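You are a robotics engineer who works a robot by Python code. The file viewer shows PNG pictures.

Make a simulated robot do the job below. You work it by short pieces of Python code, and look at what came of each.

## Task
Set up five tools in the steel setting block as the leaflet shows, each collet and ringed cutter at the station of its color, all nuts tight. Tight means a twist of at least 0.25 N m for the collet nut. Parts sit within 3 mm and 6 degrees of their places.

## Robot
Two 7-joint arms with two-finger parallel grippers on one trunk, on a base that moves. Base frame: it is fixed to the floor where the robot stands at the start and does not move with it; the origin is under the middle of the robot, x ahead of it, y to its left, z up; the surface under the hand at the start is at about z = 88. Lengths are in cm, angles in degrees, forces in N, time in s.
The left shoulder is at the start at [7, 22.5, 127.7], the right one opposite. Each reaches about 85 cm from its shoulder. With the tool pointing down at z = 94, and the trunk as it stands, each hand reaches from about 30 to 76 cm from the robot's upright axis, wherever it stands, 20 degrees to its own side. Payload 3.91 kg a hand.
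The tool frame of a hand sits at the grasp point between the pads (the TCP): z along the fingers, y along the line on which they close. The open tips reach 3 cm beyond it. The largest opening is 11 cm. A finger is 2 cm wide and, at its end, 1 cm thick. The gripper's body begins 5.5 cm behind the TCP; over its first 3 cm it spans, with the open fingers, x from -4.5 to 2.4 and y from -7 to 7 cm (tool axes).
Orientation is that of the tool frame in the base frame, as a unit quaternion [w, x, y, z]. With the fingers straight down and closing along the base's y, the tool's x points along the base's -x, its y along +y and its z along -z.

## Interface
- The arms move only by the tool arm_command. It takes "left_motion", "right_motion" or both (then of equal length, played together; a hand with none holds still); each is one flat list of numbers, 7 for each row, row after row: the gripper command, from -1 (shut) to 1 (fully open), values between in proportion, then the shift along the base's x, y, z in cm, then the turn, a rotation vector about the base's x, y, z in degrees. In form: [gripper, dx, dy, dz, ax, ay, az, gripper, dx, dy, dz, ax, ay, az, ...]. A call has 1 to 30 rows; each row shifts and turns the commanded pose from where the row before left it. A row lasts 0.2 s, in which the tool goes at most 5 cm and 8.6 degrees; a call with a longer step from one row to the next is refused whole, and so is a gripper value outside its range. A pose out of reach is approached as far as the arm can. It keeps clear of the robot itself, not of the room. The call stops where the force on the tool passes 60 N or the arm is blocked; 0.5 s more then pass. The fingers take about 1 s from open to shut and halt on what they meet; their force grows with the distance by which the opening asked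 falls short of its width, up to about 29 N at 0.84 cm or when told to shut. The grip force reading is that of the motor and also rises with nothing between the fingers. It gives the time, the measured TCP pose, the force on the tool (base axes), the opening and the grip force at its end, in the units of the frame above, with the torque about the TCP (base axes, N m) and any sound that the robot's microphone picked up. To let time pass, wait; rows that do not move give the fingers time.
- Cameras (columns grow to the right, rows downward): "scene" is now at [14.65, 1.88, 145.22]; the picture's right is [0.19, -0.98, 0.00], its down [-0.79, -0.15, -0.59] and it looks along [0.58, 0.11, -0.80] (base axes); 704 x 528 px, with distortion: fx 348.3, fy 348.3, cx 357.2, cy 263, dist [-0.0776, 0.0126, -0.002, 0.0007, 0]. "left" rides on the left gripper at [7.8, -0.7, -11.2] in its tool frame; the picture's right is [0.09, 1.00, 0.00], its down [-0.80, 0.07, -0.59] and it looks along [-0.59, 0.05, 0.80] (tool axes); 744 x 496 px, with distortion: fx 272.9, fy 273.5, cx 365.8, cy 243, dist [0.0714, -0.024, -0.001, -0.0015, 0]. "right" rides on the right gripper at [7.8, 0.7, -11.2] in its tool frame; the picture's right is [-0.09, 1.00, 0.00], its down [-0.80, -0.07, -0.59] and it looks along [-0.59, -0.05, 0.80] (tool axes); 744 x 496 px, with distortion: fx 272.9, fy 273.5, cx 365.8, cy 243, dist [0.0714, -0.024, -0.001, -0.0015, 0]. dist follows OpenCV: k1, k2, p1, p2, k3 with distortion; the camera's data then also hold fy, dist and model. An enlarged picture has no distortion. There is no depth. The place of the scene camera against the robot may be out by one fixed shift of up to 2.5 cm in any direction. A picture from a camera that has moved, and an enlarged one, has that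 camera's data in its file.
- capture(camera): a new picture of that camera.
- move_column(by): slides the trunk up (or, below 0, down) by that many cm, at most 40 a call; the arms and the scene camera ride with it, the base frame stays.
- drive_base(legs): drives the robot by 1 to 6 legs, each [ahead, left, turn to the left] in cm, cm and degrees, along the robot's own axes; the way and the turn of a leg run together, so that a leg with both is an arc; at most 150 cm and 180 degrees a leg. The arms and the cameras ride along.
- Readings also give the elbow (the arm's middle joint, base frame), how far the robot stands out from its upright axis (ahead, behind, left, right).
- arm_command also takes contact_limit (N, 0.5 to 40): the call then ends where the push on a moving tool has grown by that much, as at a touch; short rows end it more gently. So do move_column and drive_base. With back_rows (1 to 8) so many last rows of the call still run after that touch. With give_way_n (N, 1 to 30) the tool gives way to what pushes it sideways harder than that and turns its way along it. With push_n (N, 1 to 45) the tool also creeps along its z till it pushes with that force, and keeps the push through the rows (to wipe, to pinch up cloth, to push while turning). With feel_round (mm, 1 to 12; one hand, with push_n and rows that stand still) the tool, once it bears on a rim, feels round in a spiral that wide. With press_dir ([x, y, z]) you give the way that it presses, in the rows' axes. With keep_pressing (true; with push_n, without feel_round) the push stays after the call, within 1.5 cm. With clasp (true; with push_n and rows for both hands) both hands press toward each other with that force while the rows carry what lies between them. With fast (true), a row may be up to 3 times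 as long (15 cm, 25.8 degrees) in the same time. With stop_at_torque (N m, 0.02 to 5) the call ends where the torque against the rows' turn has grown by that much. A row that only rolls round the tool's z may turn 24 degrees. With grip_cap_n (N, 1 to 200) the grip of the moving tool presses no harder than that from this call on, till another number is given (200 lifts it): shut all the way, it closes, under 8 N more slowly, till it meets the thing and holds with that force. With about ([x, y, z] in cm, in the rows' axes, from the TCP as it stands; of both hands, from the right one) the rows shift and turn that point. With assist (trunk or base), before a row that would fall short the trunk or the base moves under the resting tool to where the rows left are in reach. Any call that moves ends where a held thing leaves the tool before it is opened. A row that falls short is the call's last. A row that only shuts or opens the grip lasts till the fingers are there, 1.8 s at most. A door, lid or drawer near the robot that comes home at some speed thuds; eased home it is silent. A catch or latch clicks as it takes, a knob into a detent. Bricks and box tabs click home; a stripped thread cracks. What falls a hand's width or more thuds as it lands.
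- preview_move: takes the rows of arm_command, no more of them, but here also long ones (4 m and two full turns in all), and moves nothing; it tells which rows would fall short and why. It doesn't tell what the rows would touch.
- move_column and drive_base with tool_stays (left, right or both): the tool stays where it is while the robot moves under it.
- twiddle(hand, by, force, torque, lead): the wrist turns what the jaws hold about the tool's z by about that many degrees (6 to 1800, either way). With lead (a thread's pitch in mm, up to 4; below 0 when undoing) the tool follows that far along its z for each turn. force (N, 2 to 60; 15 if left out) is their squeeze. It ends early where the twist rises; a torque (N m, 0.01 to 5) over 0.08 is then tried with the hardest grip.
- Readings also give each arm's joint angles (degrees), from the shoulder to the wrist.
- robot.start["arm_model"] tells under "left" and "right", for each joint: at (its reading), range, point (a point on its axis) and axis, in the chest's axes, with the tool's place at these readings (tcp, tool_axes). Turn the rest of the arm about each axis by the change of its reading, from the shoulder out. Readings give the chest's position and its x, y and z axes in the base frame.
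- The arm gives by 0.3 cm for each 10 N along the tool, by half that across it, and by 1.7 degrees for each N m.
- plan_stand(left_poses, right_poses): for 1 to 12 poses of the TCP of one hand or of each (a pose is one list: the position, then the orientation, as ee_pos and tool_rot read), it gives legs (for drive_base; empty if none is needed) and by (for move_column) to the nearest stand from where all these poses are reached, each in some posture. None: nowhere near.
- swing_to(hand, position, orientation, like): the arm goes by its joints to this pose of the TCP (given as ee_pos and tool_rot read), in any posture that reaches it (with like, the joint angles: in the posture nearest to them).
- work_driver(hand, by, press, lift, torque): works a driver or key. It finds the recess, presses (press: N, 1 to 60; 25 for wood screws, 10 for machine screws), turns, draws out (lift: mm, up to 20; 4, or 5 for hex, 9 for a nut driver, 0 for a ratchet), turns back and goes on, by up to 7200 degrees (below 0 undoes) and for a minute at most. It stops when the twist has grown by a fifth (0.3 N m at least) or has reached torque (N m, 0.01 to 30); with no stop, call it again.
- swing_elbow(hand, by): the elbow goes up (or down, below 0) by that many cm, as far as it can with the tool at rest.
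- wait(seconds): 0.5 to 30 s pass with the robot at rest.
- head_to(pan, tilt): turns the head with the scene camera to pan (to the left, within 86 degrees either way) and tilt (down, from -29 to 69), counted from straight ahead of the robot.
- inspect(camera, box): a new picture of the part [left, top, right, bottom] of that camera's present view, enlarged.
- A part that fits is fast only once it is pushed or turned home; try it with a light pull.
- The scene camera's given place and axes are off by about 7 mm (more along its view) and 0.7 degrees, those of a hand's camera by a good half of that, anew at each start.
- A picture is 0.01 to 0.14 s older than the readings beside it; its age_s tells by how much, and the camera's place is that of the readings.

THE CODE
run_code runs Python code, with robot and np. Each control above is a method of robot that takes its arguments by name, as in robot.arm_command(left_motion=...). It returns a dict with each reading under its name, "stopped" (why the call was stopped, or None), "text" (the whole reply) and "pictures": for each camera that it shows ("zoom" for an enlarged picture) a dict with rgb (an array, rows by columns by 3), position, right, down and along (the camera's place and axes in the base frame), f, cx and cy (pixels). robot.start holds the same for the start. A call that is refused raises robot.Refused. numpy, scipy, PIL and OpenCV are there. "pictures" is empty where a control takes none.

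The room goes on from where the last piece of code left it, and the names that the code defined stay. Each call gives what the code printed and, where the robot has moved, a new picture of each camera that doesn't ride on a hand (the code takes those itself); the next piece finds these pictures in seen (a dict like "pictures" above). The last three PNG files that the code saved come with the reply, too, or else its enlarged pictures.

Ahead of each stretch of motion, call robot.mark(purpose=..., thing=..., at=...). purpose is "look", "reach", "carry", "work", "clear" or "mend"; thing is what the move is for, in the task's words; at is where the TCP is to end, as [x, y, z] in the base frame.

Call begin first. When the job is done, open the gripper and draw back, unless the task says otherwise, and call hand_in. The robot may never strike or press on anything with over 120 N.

Request:
begin()

```text
The code runs in /workdir/runs/start0.
time: 0.0
left_ee_pos: [38.74, 21.58, 125.3]
left_tool_rot: [-0.001, 0.0, 1.0, 0.0]
left_force: [1.1, 0.0, 0.4]
left_moment: [0.01, 0.01, 0.02]
left_opening: 11.0
left_finger_force: 0.2
left_joint angles: [-13.8, 142.0, 44.1, 116.9, -77.8, 52.4, 150.5]
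left_elbow: [14.36, 39.93, 151.12]
right_ee_pos: [37.13, -5.59, 125.96]
right_tool_rot: [0.0, -0.001, 1.0, 0.0]
right_force: [0.8, 0.5, -0.4]
right_moment: [0.02, 0.01, 0.01]
right_opening: 10.99
right_finger_force: 0.0
right_joint angles: [144.3, 23.6, -102.8, 109.5, -83.7, 49.7, 172.9]
right_elbow: [23.69, -32.9, 150.31]
trunk travel left (down, up): [-77.2, 16.8]
robot x, y, heading: [0.01, -0.09, 0.2]
stands out: [44.0, 26.5, 47.7, 39.1]
chest position: [0.35, 0.13, 127.65]
chest axes: [[1.0, 0.0, -0.0032], [0.0, 1.0, -0.0006], [0.0032, 0.0006, 1.0]]
head pan, tilt: [11.0, 53.3]
at 0 s; pictures: scene
```

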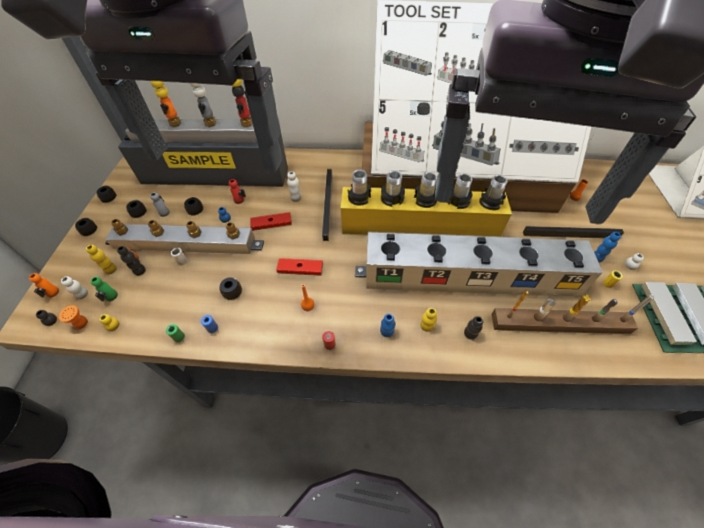

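```python
from PIL import Image
import cv2, os
def save(p,name):
    Image.fromarray(np.asarray(p['rgb']).astype(np.uint8)).save(name)
print(robot.start.keys())
print(robot.start['arm_model'])
r=robot.inspect(camera='scene',box=[360,0,600,190]); save(r['pictures']['zoom'],'a.png')
print({k:v for k,v in r['pictures']['zoom'].items() if k!='rgb'})
r=robot.capture(camera='left'); save(r['pictures']['left'],'b.png')
print({k:v for k,v in r['pictures']['left'].items() if k!='rgb'})
r=robot.capture(camera='right'); save(r['pictures']['right'],'c.png')
print(r['text'])
```

```text
dict_keys(['stopped', 'text', 'time', 'left_ee_pos', 'left_tool_rot', 'left_force', 'left_moment', 'left_opening', 'left_finger_force', 'left_joint angles', 'left_elbow', 'right_ee_pos', 'right_tool_rot', 'right_force', 'right_moment', 'right_opening', 'right_finger_force', 'right_joint angles', 'right_elbow', 'trunk travel left (down, up)', 'robot x, y, heading', 'stands out', 'chest position', 'chest axes', 'head pan, tilt', 'pictures', 'arm_model'])
{'left': {'at': [-13.78, 142.03, 44.11, 116.88, -77.78, 52.41, 150.46], 'range': [[-66.0, 170.0], [-23.0, 147.0], [-147.0, 147.0], [2.0, 144.0], [-84.0, 84.0], [-115.0, 115.0], [-172.0, 172.0]], 'point': [[6.6, 15.42, 0.05], [6.6, 22.42, 0.05], [8.26, 27.95, 6.95], [13.75, 39.76, 23.55], [32.72, 18.49, 21.54], [37.91, 21.42, 17.0], [37.94, 21.43, 11.5]], 'axis': [[0.0, -1.0, -0.0006], [0.972, 0.0002, -0.2351], [-0.1853, -0.6148, -0.7666], [0.5727, 0.5664, -0.5926], [-0.5263, -0.3003, -0.7955], [-0.4931, 0.87, -0.0022], [-0.0055, -0.0006, 1.0]], 'slides': [False, False, False, False, False, False, False], 'tcp': [38.02, 21.44, -2.0], 'tool_axes': [[-1.0, 0.0, -0.0055], [0.0, 1.0, 0.0006], [0.0055, 0.0006, -1.0]]}, 'right': {'at': [144.34, 23.64, -102.79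, 109.48, -83.69, 49.72, 172.9], 'range': [[-66.0, 170.0], [-23.0, 147.0], [-147.0, 147.0], [2.0, 144.0], [-84.0, 84.0], [-115.0, 115.0], [-172.0, 172.0]], 'point': [[6.6, -15.58, 0.03], [6.6, -22.58, 0.03], [11.38, -26.2, 6.74], [23.36, -32.84, 22.78], [30.53, -5.19, 22.35], [36.23, -5.89, 17.53], [36.26, -5.89, 12.03]], 'axis': [[0.0, -1.0, -0.0006], [0.8143, 0.0004, -0.5804], [0.5317, -0.4015, 0.7457], [-0.7426, 0.2023, 0.6384], [0.637, -0.0807, 0.7666], [0.1238, 0.9923, 0.0017], [0.0059, 0.0009, -1.0]], 'slides': [False, False, False, False, False, False, False], 'tcp': [36.34, -5.87, -1.47], 'tool_axes': [[-1.0, 0.0001, -0.0059], [0.0001, 1.0, 0.0009], [0.0059, 0.0009, -1.0]]}}
{'position': array([ 14.65,   1.88, 145.22]), 'right': array([ 0.1908, -0.9816,  0.    ]), 'down': array([-0.7891, -0.1534, -0.5948]), 'along': array([ 0.5839,  0.1135, -0.8039]), 'f': 873.6, 'cx': 20.9, 'cy': 708.1, 'age_s': 0.133}
{'position': array([ 30.88,  20.85, 136.57]), 'right': array([-8.810e-02,  9.961e-01,  9.000e-04]), 'down': array([0.8016, 0.0704, 0.5937]), 'along': array([ 0.5913,  0.0531, -0.8047]), 'f': 272.9, 'cx': 365.8, 'cy': 243.0, 'fy': 273.5, 'dist': array([ 0.0714, -0.024 , -0.001 , -0.0015,  0.    ]), 'model': 'radial', 'age_s': 0.1}
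taken
at 0 s; pictures: a.png, b.png, c.png
```

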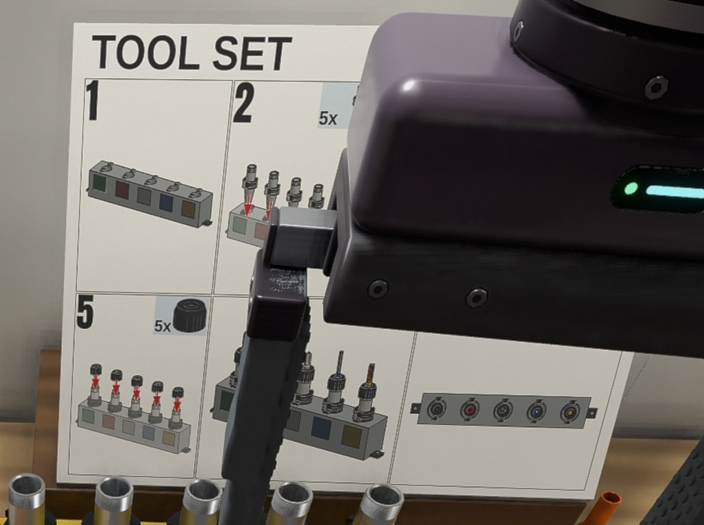

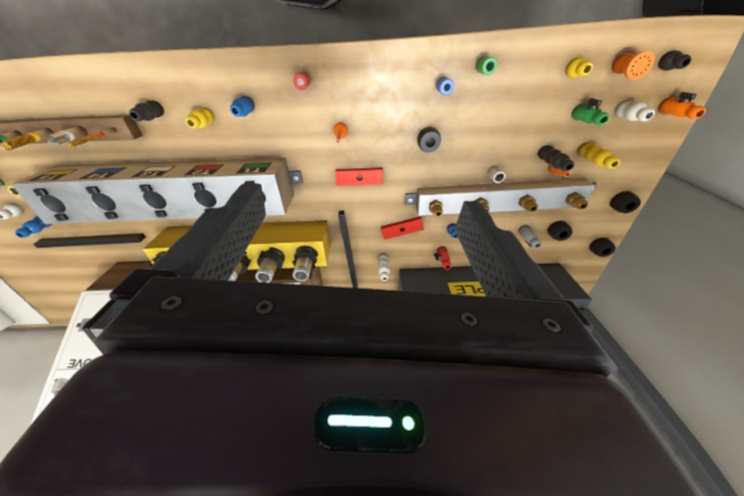

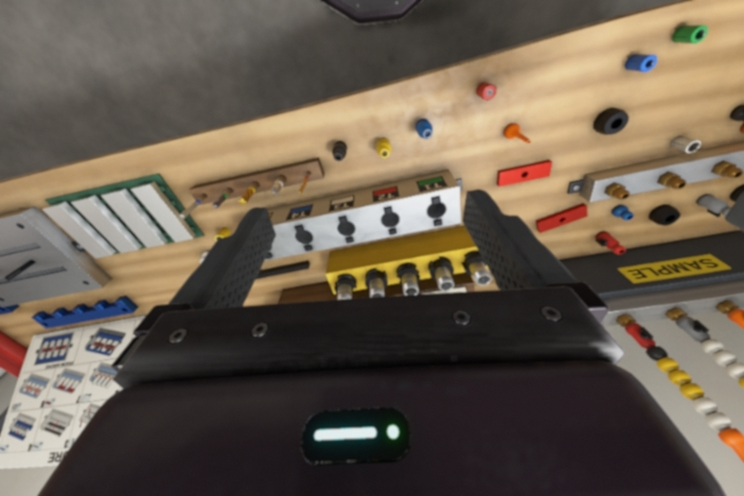

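```python
def zoom(cam,box,name):
    r=robot.inspect(camera=cam,box=box); p=r['pictures']['zoom']; save(p,name); return p
z1=zoom('scene',[0,160,180,350],'a.png')
z2=zoom('scene',[140,160,360,360],'b.png')
z3=zoom('scene',[330,160,660,360],'c.png')
```

```text
at 0 s; pictures: a.png, b.png, c.png
```

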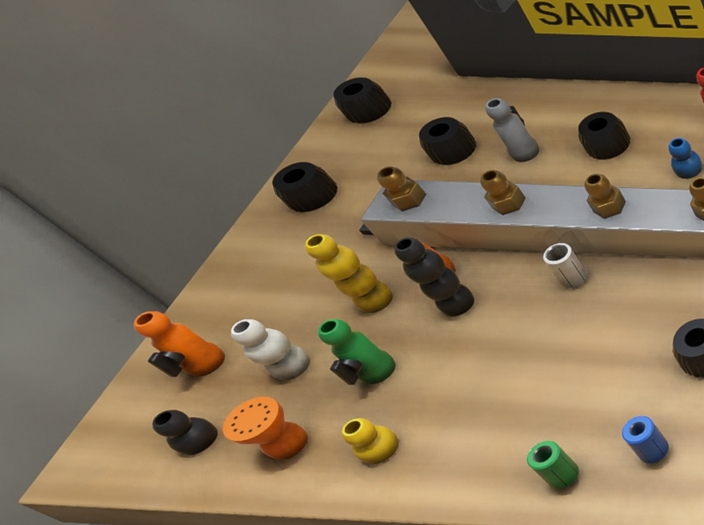

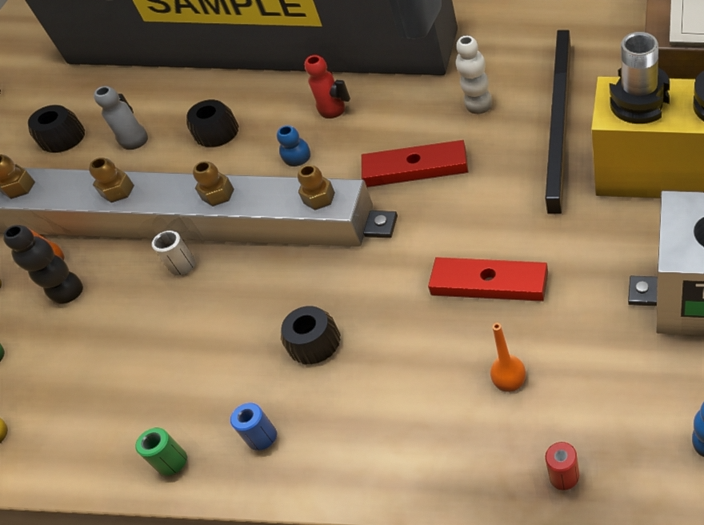

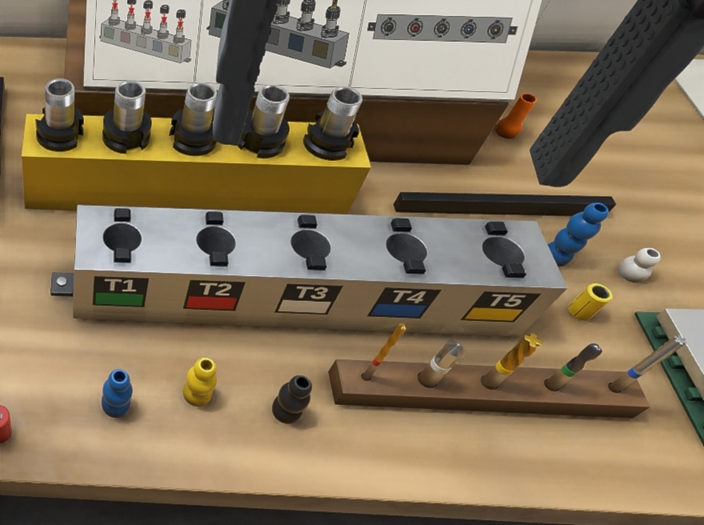

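```python
def ray(p,u,v):
    f=p['f']; fy=p.get('fy',f)
    if 'dist' in p and p['dist'] is not None:
        K=np.array([[f,0,p['cx']],[0,fy,p['cy']],[0,0,1.]])
        x,y=cv2.undistortPointsIter(np.array([[[u,v]]],float),K,np.array(p['dist'],float),None,None,(3,100,1e-9))[0,0]
    else:
        x=(u-p['cx'])/f; y=(v-p['cy'])/fy
    d=np.array(p['along'])+x*np.array(p['right'])+y*np.array(p['down'])
    return np.array(p['position'],float), d/np.linalg.norm(d)
def onz(p,u,v,z):
    o,d=ray(p,u,v); return o+d*(z-o[2])/d[2]
def proj(p,P):
    P=np.atleast_2d(np.array(P,float))-np.array(p['position'])
    X=np.stack([P@np.array(p['right']),P@np.array(p['down']),P@np.array(p['along'])],1)
    f=p['f']; fy=p.get('fy',f)
    K=np.array([[f,0,p['cx']],[0,fy,p['cy']],[0,0,1.]])
    dist=np.array(p['dist'],float) if p.get('dist') is not None else np.zeros(5)
    return cv2.projectPoints(X,np.zeros(3),np.zeros(3),K,dist)[0][:,0,:]
def tri(*obs):
    A=np.zeros((3,3)); b=np.zeros(3); rs=[]
    for p,u,v in obs:
        o,d=ray(p,u,v); M=np.eye(3)-np.outer(d,d); A+=M; b+=M@o; rs.append((o,M))
    X=np.linalg.solve(A,b)
    return X,[round(float(np.linalg.norm(M@(X-o))),2) for o,M in rs]
np.set_printoptions(precision=2,suppress=True,linewidth=150)
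S0=robot.start['pictures']['scene']
L0=robot.capture(camera='left')['pictures']['left']
R0=robot.capture(camera='right')['pictures']['right']
z4=zoom('scene',[335,160,445,242],'a.png')
z5=zoom('scene',[355,225,465,307],'b.png')
z6=zoom('scene',[490,260,660,345],'c.png')
```

```text
at 0 s; pictures: a.png, b.png, c.png
```

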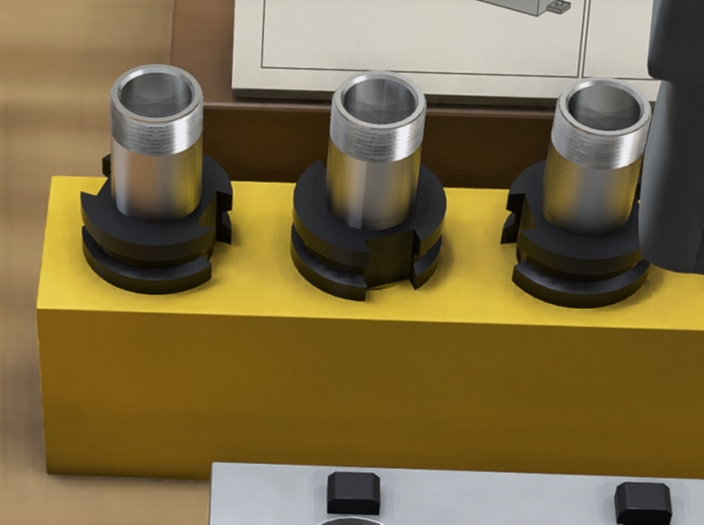

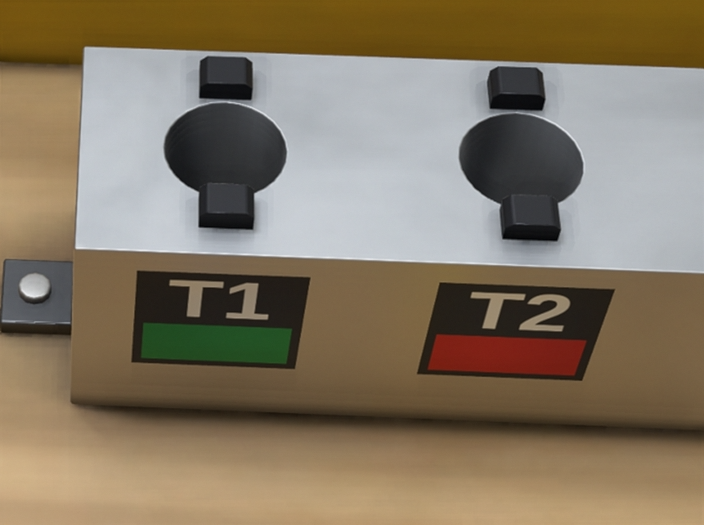

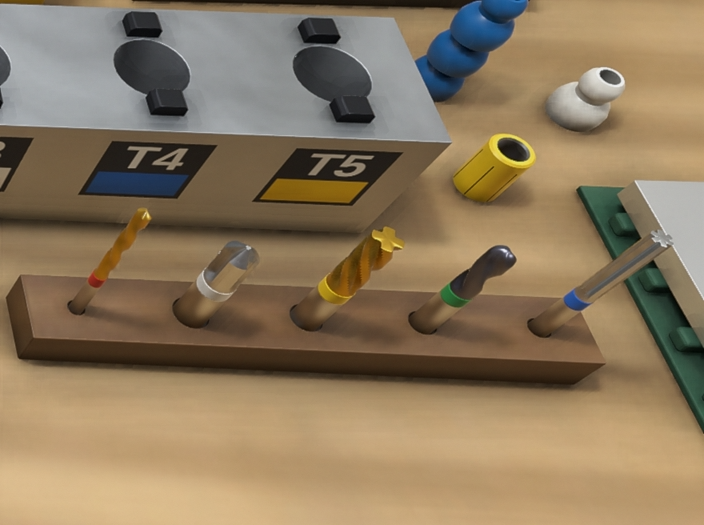

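```python
z7=zoom('scene',[370,85,490,175],'a.png')
z8=zoom('scene',[480,100,600,190],'b.png')
z9=zoom('left',[140,140,340,300],'c.png')
```

```text
at 0 s; pictures: a.png, b.png, c.png
```

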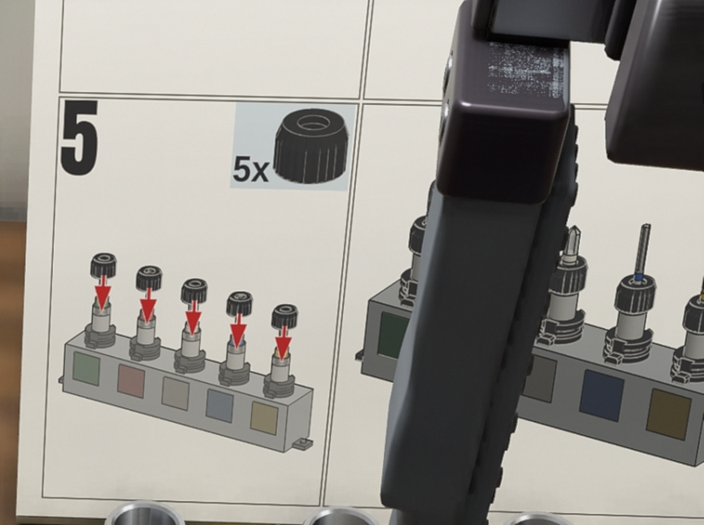

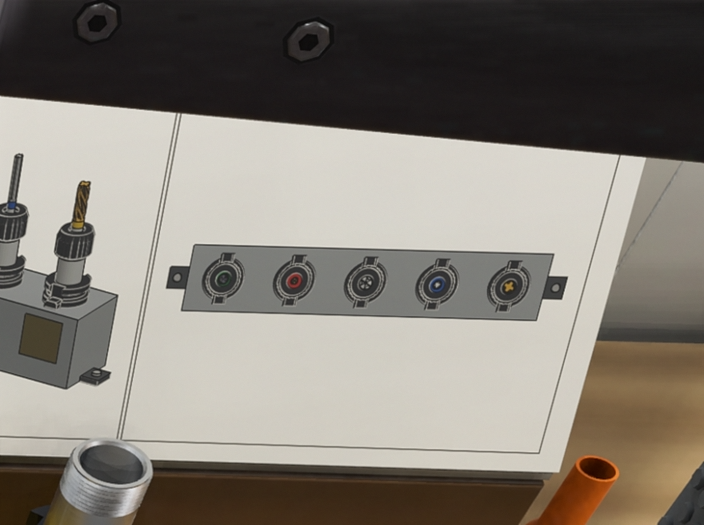

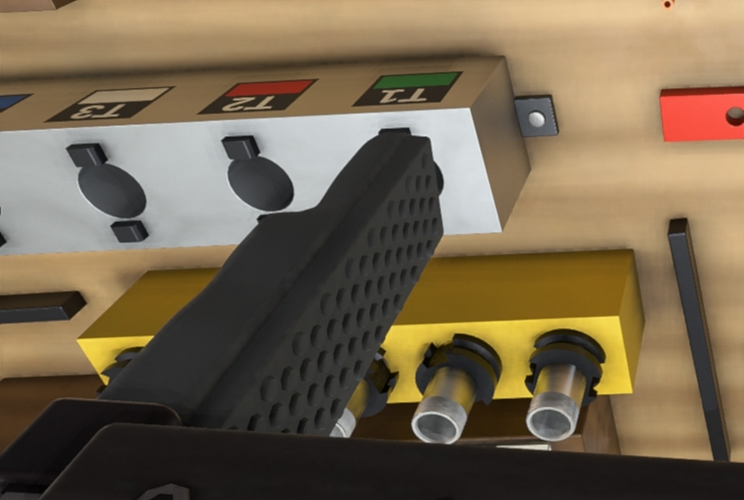

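```python
pts={'tabscrew':((361,270),(297,177),(460,181)),
'redbar1':((300,266),(359,177),(524,173)),
'redbar2':((271,219.5),(402,228),(561,217)),
'redcol':((328.5,336.5),(302,78),(488,91)),
'bluecol':((207,318),(447,84),(648,62)),
'greencol':((172,328),(489,64),(699,33)),
'nutA':((228,284),(430,138),(617,121)),
'whitecol':((176,252),(499,175),(694,146)),
'T2':((436,250),(204,195),(390,216))}
for k,(s,l,r_) in pts.items():
    print(k,tri((L0,*l),(R0,*r_)),tri((S0,*s),(L0,*l)),tri((S0,*s),(R0,*r_)))
print({k:v for k,v in S0.items() if k!='rgb'})
print({k:v for k,v in R0.items() if k!='rgb'})
```

```text
tabscrew (array([51.61, 10.38, 89.85]), [0.07, 0.07]) (array([53.38,  9.35, 88.23]), [1.05, 1.05]) (array([47.62,  7.67, 98.08]), [0.04, 0.04])
redbar1 (array([50.93, 21.41, 89.74]), [0.21, 0.21]) (array([51.35, 21.  , 89.75]), [0.74, 0.74]) (array([49.4 , 19.31, 93.63]), [0.04, 0.04])
redbar2 (array([61.25, 31.08, 89.37]), [0.14, 0.14]) (array([60.91, 30.26, 91.03]), [0.91, 0.91]) (array([58.63, 27.93, 94.16]), [0.43, 0.43])
redcol (array([36.88, 12.31, 90.91]), [0.44, 0.44]) (array([37.09, 11.82, 91.37]), [0.92, 0.92]) (array([36.63, 10.85, 94.44]), [0.14, 0.14])
bluecol (array([35.62, 32.79, 91.51]), [0.34, 0.34]) (array([35.37, 31.65, 94.41]), [0.53, 0.53]) (array([35.87, 31.52, 93.43]), [0.3, 0.3])
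greencol (array([32.88, 37.72, 91.72]), [0.26, 0.26]) (array([32.71, 36.59, 94.2 ]), [0.28, 0.28]) (array([33.22, 37.14, 92.64]), [0.26, 0.26])
nutA (array([43.03, 32.2 , 91.24]), [0.37, 0.37]) (array([42.37, 31.05, 94.13]), [0.65, 0.65]) (array([42.94, 30.71, 93.5 ]), [0.29, 0.29])
whitecol (array([47.8 , 44.98, 92.07]), [0.33, 0.33]) (array([46.4 , 42.66, 95.67]), [0.44, 0.44]) (array([47.78, 43.78, 93.54]), [0.27, 0.27])
T2 (array([53.55, -2.93, 96.39]), [0.24, 0.24]) (array([54.77, -4.09, 95.81]), [1.17, 1.17]) (array([ 48.73,  -3.43, 104.75]), [0.08, 0.08])
{'position': array([ 14.65,   1.88, 145.22]), 'right': array([ 0.19, -0.98,  0.  ]), 'down': array([-0.79, -0.15, -0.59]), 'along': array([ 0.58,  0.11, -0.8 ]), 'f': 348.3, 'cx': 357.2, 'cy': 263.0, 'fy': 348.3, 'dist': array([-0.08,  0.01, -0.  ,  0.  ,  0.  ]), 'model': 'radial', 'age_s': 0.133}
{'position': array([ 29.24,  -5.01, 137.18]), 'right': array([0.09, 1.  , 0.  ]), 'down': array([ 0.8 , -0.07,  0.59]), 'along': array([ 0.59, -0.05, -0.8 ]), 'f': 272.9, 'cx': 365.8, 'cy': 243.0, 'fy': 273.5, 'dist': array([ 0.07, -0.02, -0.  , -0.  ,  0.  ]), 'model': 'radial', 'age_s': 0.129}
at 0 s; pictures: none, as the robot has not moved
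```

```python
SZ={'scene':(704,528),'left':(744,496),'right':(744,496)}
def zoom_at(cam,u,v,k=6):
    W,H=SZ[cam]; w=W/k; h=H/k
    l=int(round(min(max(u-w/2,0),W-w))); t=int(round(min(max(v-h/2,0),H-h)))
    return robot.inspect(camera=cam,box=[l,t,min(W,int(round(l+w))),min(H,int(round(t+h)))])['pictures']['zoom']
class Mont:
    def __init__(s,T=200,cols=5): s.T=T; s.cols=cols; s.tiles=[]
    def add(s,cam,full,u,v,k=6,label='',up=1):
        z=zoom_at(cam,u,v,k)
        o,d=ray(full,u,v); c=proj(z,o+d*50)[0]
        s.addz(z,c,label,up)
    def addz(s,z,c,label='',up=1):
        T=s.T; x0=c[0]-T/2/up; y0=c[1]-T/2/up
        M=np.array([[up,0,-x0*up],[0,up,-y0*up]],float)
        im=cv2.warpAffine(np.ascontiguousarray(z['rgb']).astype(np.uint8),M,(T,T),flags=cv2.INTER_CUBIC)
        cv2.putText(im,label,(2,12),cv2.FONT_HERSHEY_SIMPLEX,0.4,(255,0,255),1)
        s.tiles.append((z,x0,y0,up,im))
    def save(s,name):
        n=len(s.tiles); R=(n+s.cols-1)//s.cols; T=s.T
        out=np.zeros((R*T,s.cols*T,3),np.uint8)
        for i,t in enumerate(s.tiles): out[(i//s.cols)*T:(i//s.cols+1)*T,(i%s.cols)*T:(i%s.cols+1)*T]=t[4]
        Image.fromarray(out).save(name)
    def ob(s,X,Y):
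        i=int(Y//s.T)*s.cols+int(X//s.T); z,x0,y0,up,_=s.tiles[i]
        return (z,x0+(X%s.T)/up,y0+(Y%s.T)/up)
pts['T3']=((483,252),(153,198),(346,228))
pts['T4']=((529,253),(104,201),(304,236))
pts['hold1']=((359,176),(302,276),(481,278))
pts['hold2']=((394,176),(263,276),(448,283))
pts['redcut']=((527,290),(103,133),(307,172))
pts['yelcut']=((587,297),(8,146),(243,198))
keys=list(pts)
ms=[]
for j in range(3):
    m=Mont(200,5)
    for cam,full,i in (('scene',S0,0),('left',L0,1),('right',R0,2)):
        for k in keys[j*5:j*5+5]:
            m.add(cam,full,*pts[k][i],label=k)
    m.save('abc'[j]+'.png'); ms.append(m)
```

```text
at 0 s; pictures: a.png, b.png, c.png
```

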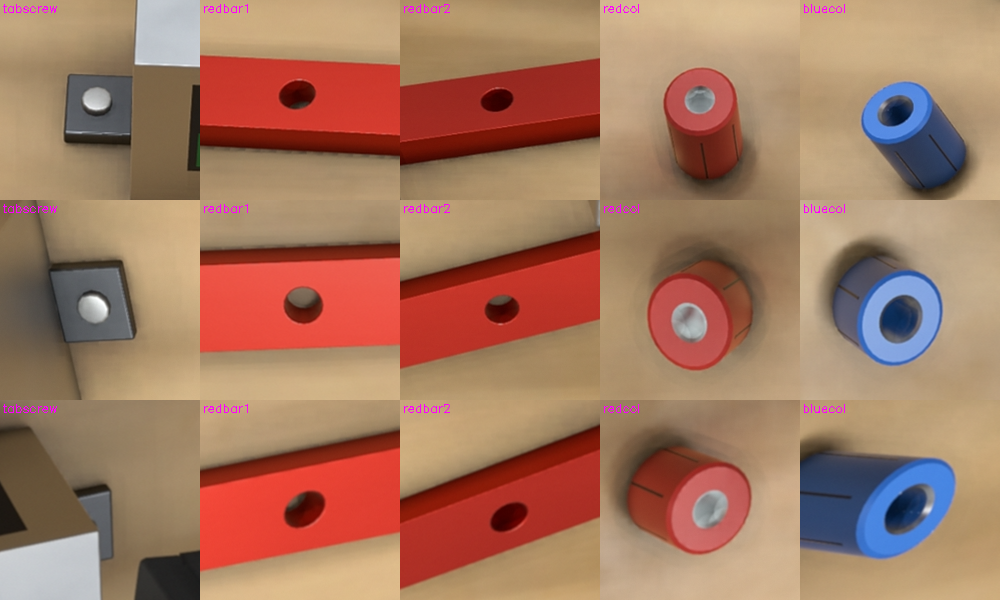

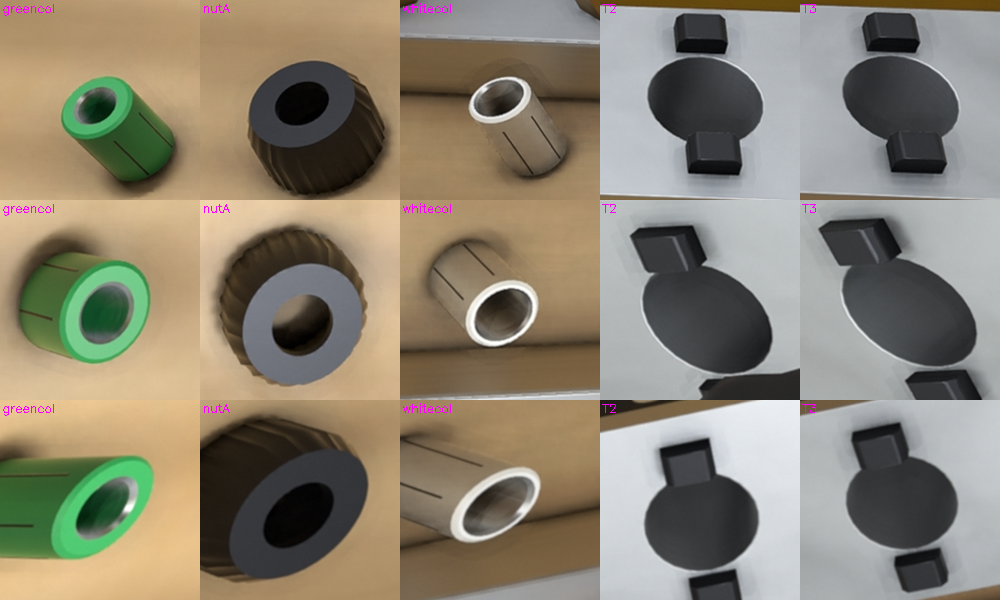

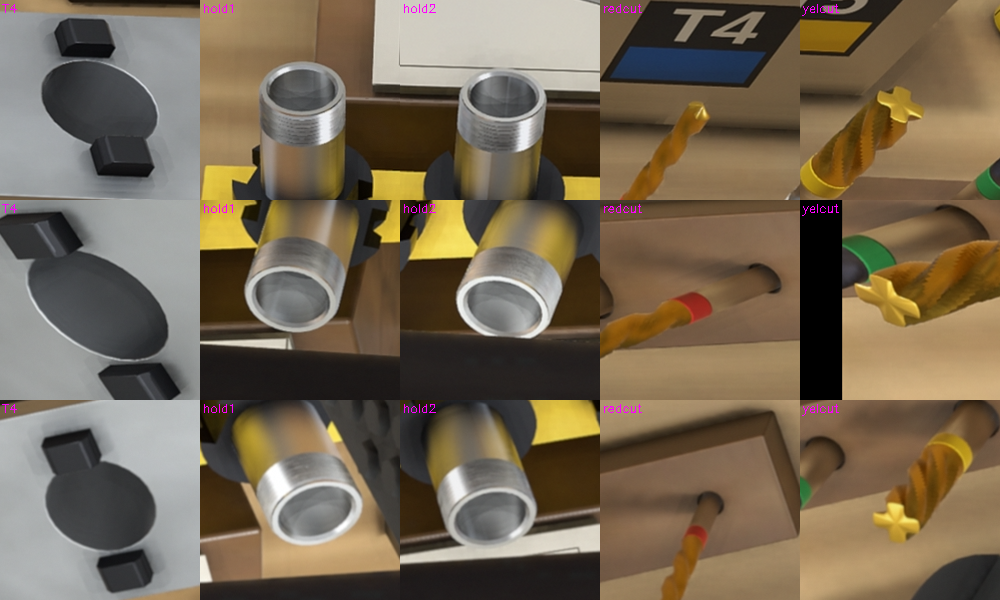

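```python
from scipy.optimize import least_squares
from scipy.spatial.transform import Rotation as Rot
OBS=[]  # (name, cam, pos, R, x, y, sigma)
def camR(p): 
    R=np.stack([p['right'],p['down'],p['along']],1).astype(float)
    U,_,Vt=np.linalg.svd(R); return U@Vt
def norm_xy(p,u,v):
    f=p['f']; fy=p.get('fy',f)
    if p.get('dist') is not None:
        K=np.array([[f,0,p['cx']],[0,fy,p['cy']],[0,0,1.]])
        return cv2.undistortPointsIter(np.array([[[u,v]]],float),K,np.array(p['dist'],float),None,None,(3,100,1e-9))[0,0]
    return np.array([(u-p['cx'])/f,(v-p['cy'])/fy])
def addobs(name,cam,p,u,v,sig=0.0012):
    x,y=norm_xy(p,u,v); OBS.append((name,cam,np.array(p['position'],float),camR(p),x,y,sig))
picks=[{'tabscrew':((97,100),(94,307),None),'redbar1':((297,94),(303,305),(304,509)),'redbar2':((497,99),(502,310),(509,517)),'redcol':((700,99),(688,322),(709,509)),'bluecol':((896,111),(901,318),(908,508))},
{'greencol':((96,105),(106,313),(104,507)),'nutA':((302,103),(302,324),(298,514)),'whitecol':((500,98),(502,314),(496,505)),'T2':((706,100),(707,318),(702,521)),'T3':((901,99),(909,313),(902,503))},
{'T4':((100,103),(98,306),(101,506)),'hold1':((302,88),(291,298),(316,512)),'hold2':((503,95),(502,306),(490,516)),'yelcut':((900,106),(888,299),(896,522))}]
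for m,pk in zip(ms,picks):
    for k,v in pk.items():
        for cam,xy in zip(('scene','left','right'),v):
            if xy: addobs(k,cam,*m.ob(*xy))
CAL={c:np.zeros(6) for c in ('scene','left','right')}
SAMEZ=[['T1','T2','T3','T4','T5'],['hold1','hold2','hold3','hold4','hold5'],['redcol','bluecol','greencol','whitecol','yelcol'],['redbar1','redbar2']]
PRI={}
def bundle(verbose=True):
    names=sorted({o[0] for o in OBS}); cams=['scene','left','right']
    X0=[]
    for n in names:
        A=np.zeros((3,3)); b=np.zeros(3)
        for o in OBS:
            if o[0]==n:
                d=o[3]@np.array([o[4],o[5],1]); d/=np.linalg.norm(d); M=np.eye(3)-np.outer(d,d); A+=M; b+=M@o[2]
        A[2,2]+=1e-3; b[2]+=1e-3*93
        X0.append(np.linalg.solve(A,b))
    def res(v):
        C={c:v[6*i:6*i+6] for i,c in enumerate(cams)}; P={n:v[18+3*i:21+3*i] for i,n in enumerate(names)}
        RC={c:Rot.from_rotvec(C[c][3:]).as_matrix() for c in cams}
        r=[]
        for n,c,pos,R,x,y,s in OBS:
            q=(R@RC[c]).T@(P[n]-pos-R@C[c][:3]); r+=[(q[0]/q[2]-x)/s,(q[1]/q[2]-y)/s]
        for c in cams:
            r+=list(C[c][:3]/(1.5 if c=='scene' else 0.25))+list(C[c][3:]/np.radians(0.45 if c=='scene' else 0.28))
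        for g in SAMEZ:
            g=[n for n in g if n in P]
            if len(g)>1:
                zm=np.mean([P[n][2] for n in g]); r+=[(P[n][2]-zm)/0.03 for n in g]
        for n,(val,sg) in PRI.items():
            if n in P: r+=[(P[n][i]-val[i])/sg[i] for i in range(3) if sg[i]]
        return np.array(r)
    s=least_squares(res,np.r_[np.concatenate([CAL[c] for c in cams]),np.ravel(X0)],loss='soft_l1',f_scale=2.0)
    cov=np.linalg.pinv(s.jac.T@s.jac); sd=np.sqrt(np.diag(cov))
    for i,c in enumerate(cams):
        CAL[c]=s.x[6*i:6*i+6]
        if verbose: print(c,CAL[c][:3],np.degrees(CAL[c][3:]),'sd',sd[6*i:6*i+3],np.degrees(sd[6*i+3:6*i+6]))
    P={n:s.x[18+3*i:21+3*i] for i,n in enumerate(names)}
    r=res(s.x)
    if verbose:
        for i,n in enumerate(names):
            print(n,P[n],'sd',sd[18+3*i:21+3*i],'res',[round(float(np.hypot(r[2*j],r[2*j+1])),1) for j,o in enumerate(OBS) if o[0]==n])
    return P
def cal(p,cam):
    q=dict(p); R=camR(p); C=CAL[cam]
    q['position']=np.array(p['position'],float)+R@C[:3]
    R2=R@Rot.from_rotvec(C[3:]).as_matrix(); q['right'],q['down'],q['along']=R2.T
    return q
P=bundle()
```

```text
scene [-0.81  1.1   2.33] [ 0.28 -0.5  -0.02] sd [0.28 0.33 0.27] [0.27 0.24 0.18]
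left [-0.01  0.12  0.05] [-0.14 -0.06 -0.18] sd [0.25 0.21 0.19] [0.23 0.19 0.18]
right [-0.03 -0.08 -0.09] [ 0.29 -0.04  0.13] sd [0.25 0.21 0.19] [0.22 0.17 0.18]
T2 [54.18 -2.96 96.37] sd [0.44 0.27 0.65] res [0.5, 0.2, 0.3]
T3 [ 55.35 -10.83  96.36] sd [0.46 0.35 0.65] res [0.3, 0.3, 0.2]
T4 [ 56.5  -18.69  96.36] sd [0.49 0.45 0.65] res [0.4, 0.1, 0.2]
bluecol [35.82 32.72 91.95] sd [0.27 0.44 0.69] res [0.1, 0.1, 0.1]
greencol [33.04 37.76 91.95] sd [0.26 0.5  0.69] res [0.3, 0.3, 0.5]
hold1 [ 64.5   12.55 102.06] sd [0.56 0.24 0.55] res [0.2, 0.1, 0.1]
hold2 [ 65.36   6.25 102.06] sd [0.57 0.23 0.55] res [0.4, 0.2, 0.3]
nutA [43.49 32.33 91.25] sd [0.33 0.44 0.71] res [0.0, 0.2, 0.2]
redbar1 [51.02 21.45 89.99] sd [0.41 0.31 0.73] res [0.2, 0.0, 0.1]
redbar2 [61.35 31.03 89.99] sd [0.55 0.43 0.73] res [0.5, 0.2, 0.3]
redcol [37.05 12.15 91.95] sd [0.26 0.23 0.69] res [0.3, 0.2, 0.1]
tabscrew [52.4  10.   89.51] sd [0.44 0.24 0.77] res [0.1, 0.1]
whitecol [48.1  45.15 91.95] sd [0.4  0.62 0.69] res [0.2, 0.2, 0.1]
yelcut [ 48.07 -26.44  97.59] sd [0.4  0.58 0.68] res [0.2, 0.1, 0.2]
at 0 s; pictures: none, as the robot has not moved
```

```python
Sc=cal(S0,'scene')
def ortho(p,z,x0,x1,y0,y1,s):
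    xs=np.arange(x1,x0,-1/s); ys=np.arange(y1,y0,-1/s)
    G=np.stack(np.meshgrid(xs,ys,indexing='ij'),-1).reshape(-1,2)
    uv=proj(p,np.c_[G,np.full(len(G),z)]).reshape(len(xs),len(ys),2).astype(np.float32)
    return cv2.remap(np.ascontiguousarray(p['rgb']).astype(np.uint8),uv[...,0],uv[...,1],cv2.INTER_CUBIC)
def grid(im,x0,x1,y0,y1,s,st=10):
    im=im.copy()
    for x in np.arange(np.ceil(x0/st)*st,x1,st):
        r_=int(round((x1-x)*s)); cv2.line(im,(0,r_),(im.shape[1],r_),(0,255,255),1); cv2.putText(im,'%g'%x,(2,r_-2),0,0.4,(255,0,255),1)
    for y in np.arange(np.ceil(y0/st)*st,y1,st):
        c=int(round((y1-y)*s)); cv2.line(im,(c,0),(c,im.shape[0]),(0,255,255),1); cv2.putText(im,'%g'%y,(c+2,12),0,0.4,(255,0,255),1)
    return im
im=grid(ortho(Sc,89,15,95,-55,95,8),15,95,-55,95,8); Image.fromarray(im).save('a.png')
for n,uv in {'nutB':(192,202),'nutC':(134,204),'nutD':(104,190),'nutE':(84,222)}.items(): print(n,onz(Sc,*uv,91.25))
print('yelcol',onz(Sc,617,275,91.95))
print('floor base front',onz(Sc,358,470,25),onz(Sc,358,470,10))
print('bin',onz(Sc,68,425,0),'leg',onz(Sc,207,406,0),onz(Sc,690,422,0),'wall',onz(Sc,20,383,0),onz(Sc,60,355,0))
z=zoom('scene',[0,300,704,528],'b.png')
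```

```text
nutB [61.98 49.28 91.25]
nutC [59.07 62.26 91.25]
nutD [62.01 72.53 91.25]
nutE [52.06 70.48 91.25]
yelcol [ 58.43 -36.77  91.95]
floor base front [25.49  5.47 25.  ] [26.83  5.82 10.  ]
bin [ 16.97 122.94   0.  ] leg [37.45 69.79  0.  ] [  66.13 -122.59    0.  ] wall [ 26.56 156.46   0.  ] [ 42.26 146.65   0.  ]
at 0 s; pictures: a.png, b.png
```

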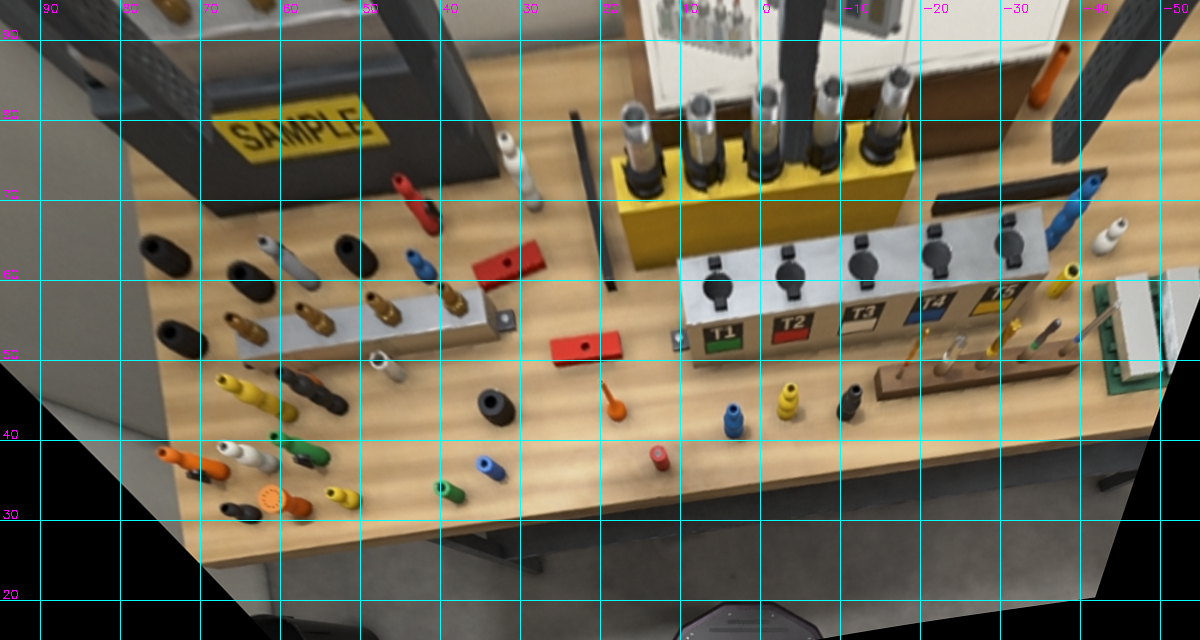

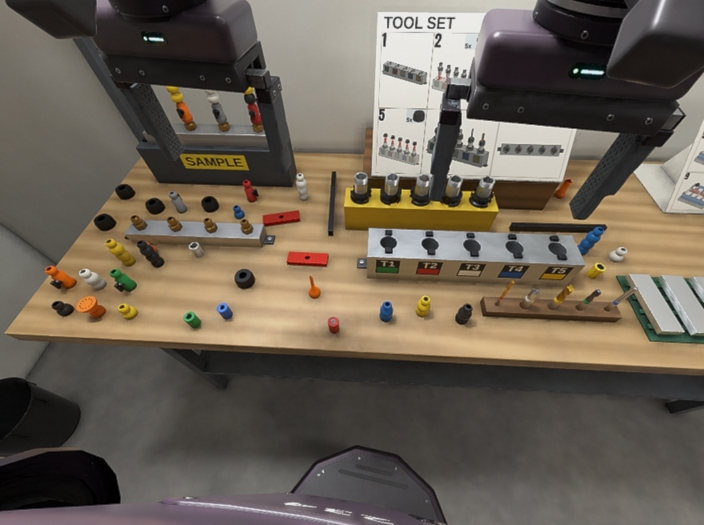

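```python
def zoomP(cam,Pw,k=6,full=None):
    if full is None: full=robot.capture(camera=cam)['pictures'][cam]
    u,v=proj(cal(full,cam),Pw)[0]
    return zoom_at(cam,u,v,k)
H0=[P['hold1']+(P['hold2']-P['hold1'])*i for i in range(5)]
m=Mont(300,5)
for cam,full in (('scene',S0),('left',L0),('right',R0)):
    for i in range(5):
        c=H0[i]-[0,0,3.5]; z=zoomP(cam,c,6,full); m.addz(z,proj(cal(z,cam),c)[0],'%s h%d'%(cam,i+1),up=1.1 if cam=='scene' else 1.0)
m.save('a.png'); mh=m
```

```text
at 0 s; pictures: a.png
```

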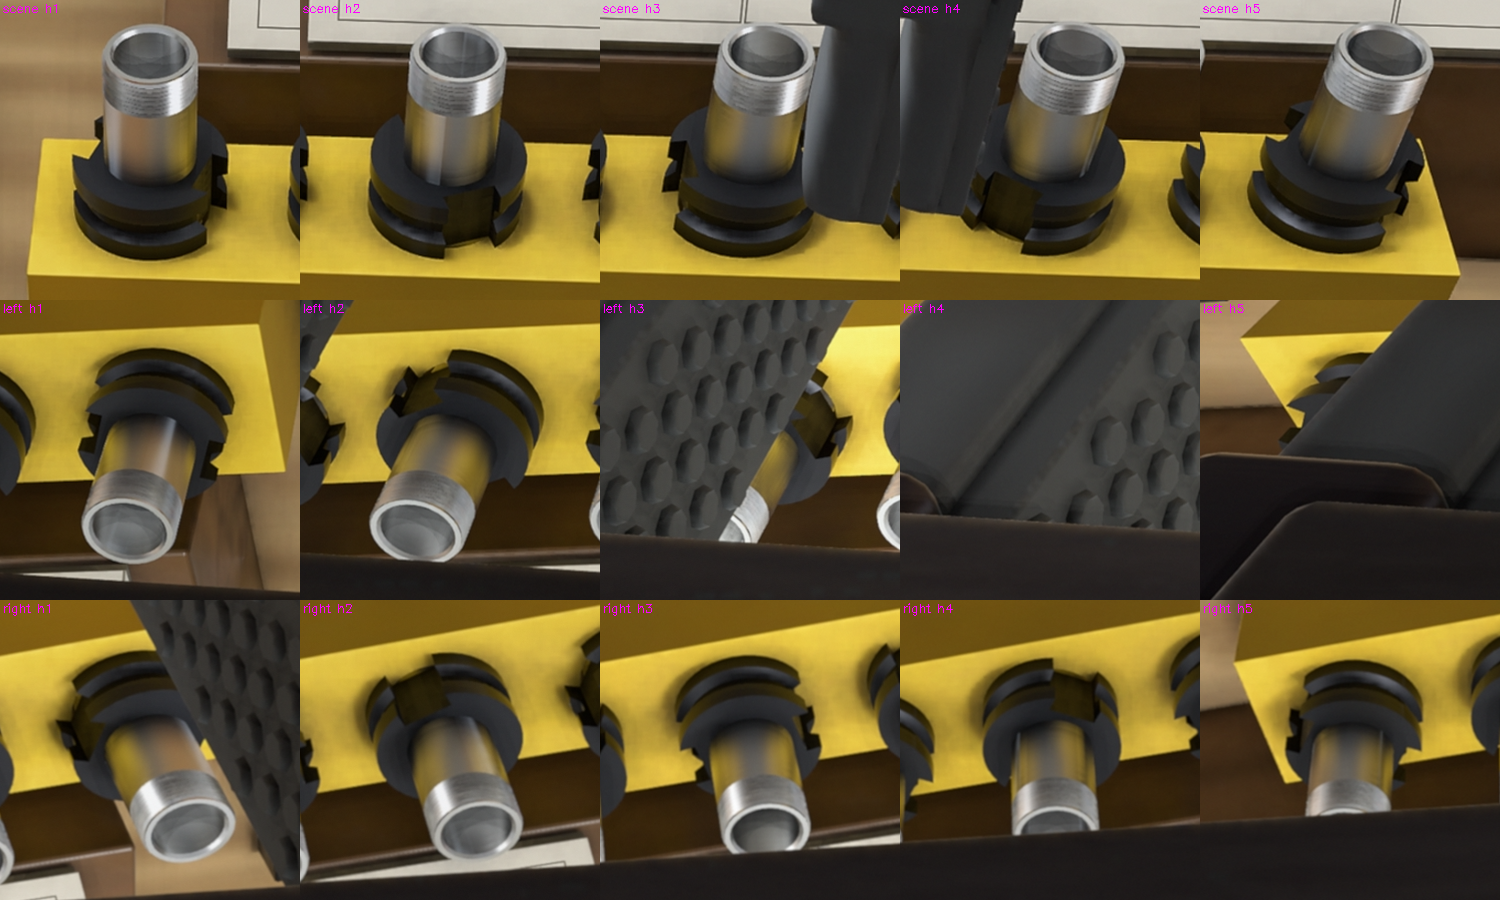

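```python
for i,xy in ((2,(767,51)),(3,(1076,49)),(4,(1383,49))): addobs('hold%d'%(i+1),'scene',*mh.ob(*xy))
addobs('hold3','right',*mh.ob(765,828))
P=bundle(False)
H0=[P['hold%d'%(i+1)] for i in range(5)]; print(np.array(H0))
cams3=['scene','left','right']
# (holder, X, Y, level: 0 bottom / 1 top)
cor=[(0,73,155,1),(0,207,243,0),(0,228,157,1),(0,227,207,0),(0,73,684,0),(0,56,721,0),
(1,444,258,0),(1,496,247,0),(1,447,198,1),(1,385,677,0),(1,433,654,0),(1,451,350,0),(1,408,367,0),
(2,674,229,0),(2,679,176,1),(2,671,141,1),(2,662,191,0),(2,797,679,0),(2,814,708,0),
(3,1022,254,0),(3,1035,197,1),(3,974,231,0),(3,1053,659,0),(3,1099,672,0),
(4,1381,246,0),(4,1404,215,0),(4,1424,163,1),(4,1266,137,1),(4,1289,106,1),(4,1305,680,0),(4,1288,713,0)]
def corners(c,yaw,Rf,w,z):
    a=np.arcsin(w/Rf); return np.array([[c[0]+Rf*np.cos(yaw+k*np.pi+s*a),c[1]+Rf*np.sin(yaw+k*np.pi+s*a),z] for k in (0,1) for s in (-1,1)])
def res(v):
    r=[]
    for h,X,Y,lv in cor:
        z,u,vv=mh.ob(X,Y); q=cal(z,cams3[int(Y//300)])
        uv=proj(q,corners(H0[h],v[4+h],v[0],v[1],H0[h][2]-v[2+lv]))-[u,vv]
        r+=list(uv[np.argmin(np.linalg.norm(uv,axis=1))])
    return np.array(r)
s=least_squares(res,[2.3,0.8,5.8,4.2,*np.radians([80,30,-65,-35,65])],loss='soft_l1')
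print(s.x[:4],np.degrees(s.x[4:])); print(np.linalg.norm(res(s.x).reshape(-1,2),axis=1))
HY=np.degrees(s.x[4:]); HG=s.x[:4].copy()
d=P['T3']-P['T2']
m=Mont(300,5)
for cam,full in (('scene',S0),('left',L0),('right',R0)):
    for i in range(5):
        c=P['T2']+d*(i-1); z=zoomP(cam,c,6,full); m.addz(z,proj(cal(z,cam),c)[0],'%s T%d'%(cam,i+1),up=1.3)
m.save('a.png'); mt=m
```

```text
[[ 64.53  12.55 102.04]
 [ 65.4    6.24 102.04]
 [ 66.24  -0.03 102.04]
 [ 67.31  -6.28 102.04]
 [ 68.2  -12.53 102.04]]
[2.27 0.8  5.58 3.69] [ 78.52  27.77 -73.63 -25.89  65.75]
[2.1  3.26 0.94 2.22 2.6  0.6  1.37 1.67 9.42 2.58 1.7  1.05 2.29 2.8  2.48 0.76 1.69 8.65 3.59 4.32 4.2  4.45 0.11 1.15 5.47 6.18 2.18 2.81 3.54
 1.53 5.24]
at 0 s; pictures: a.png
```

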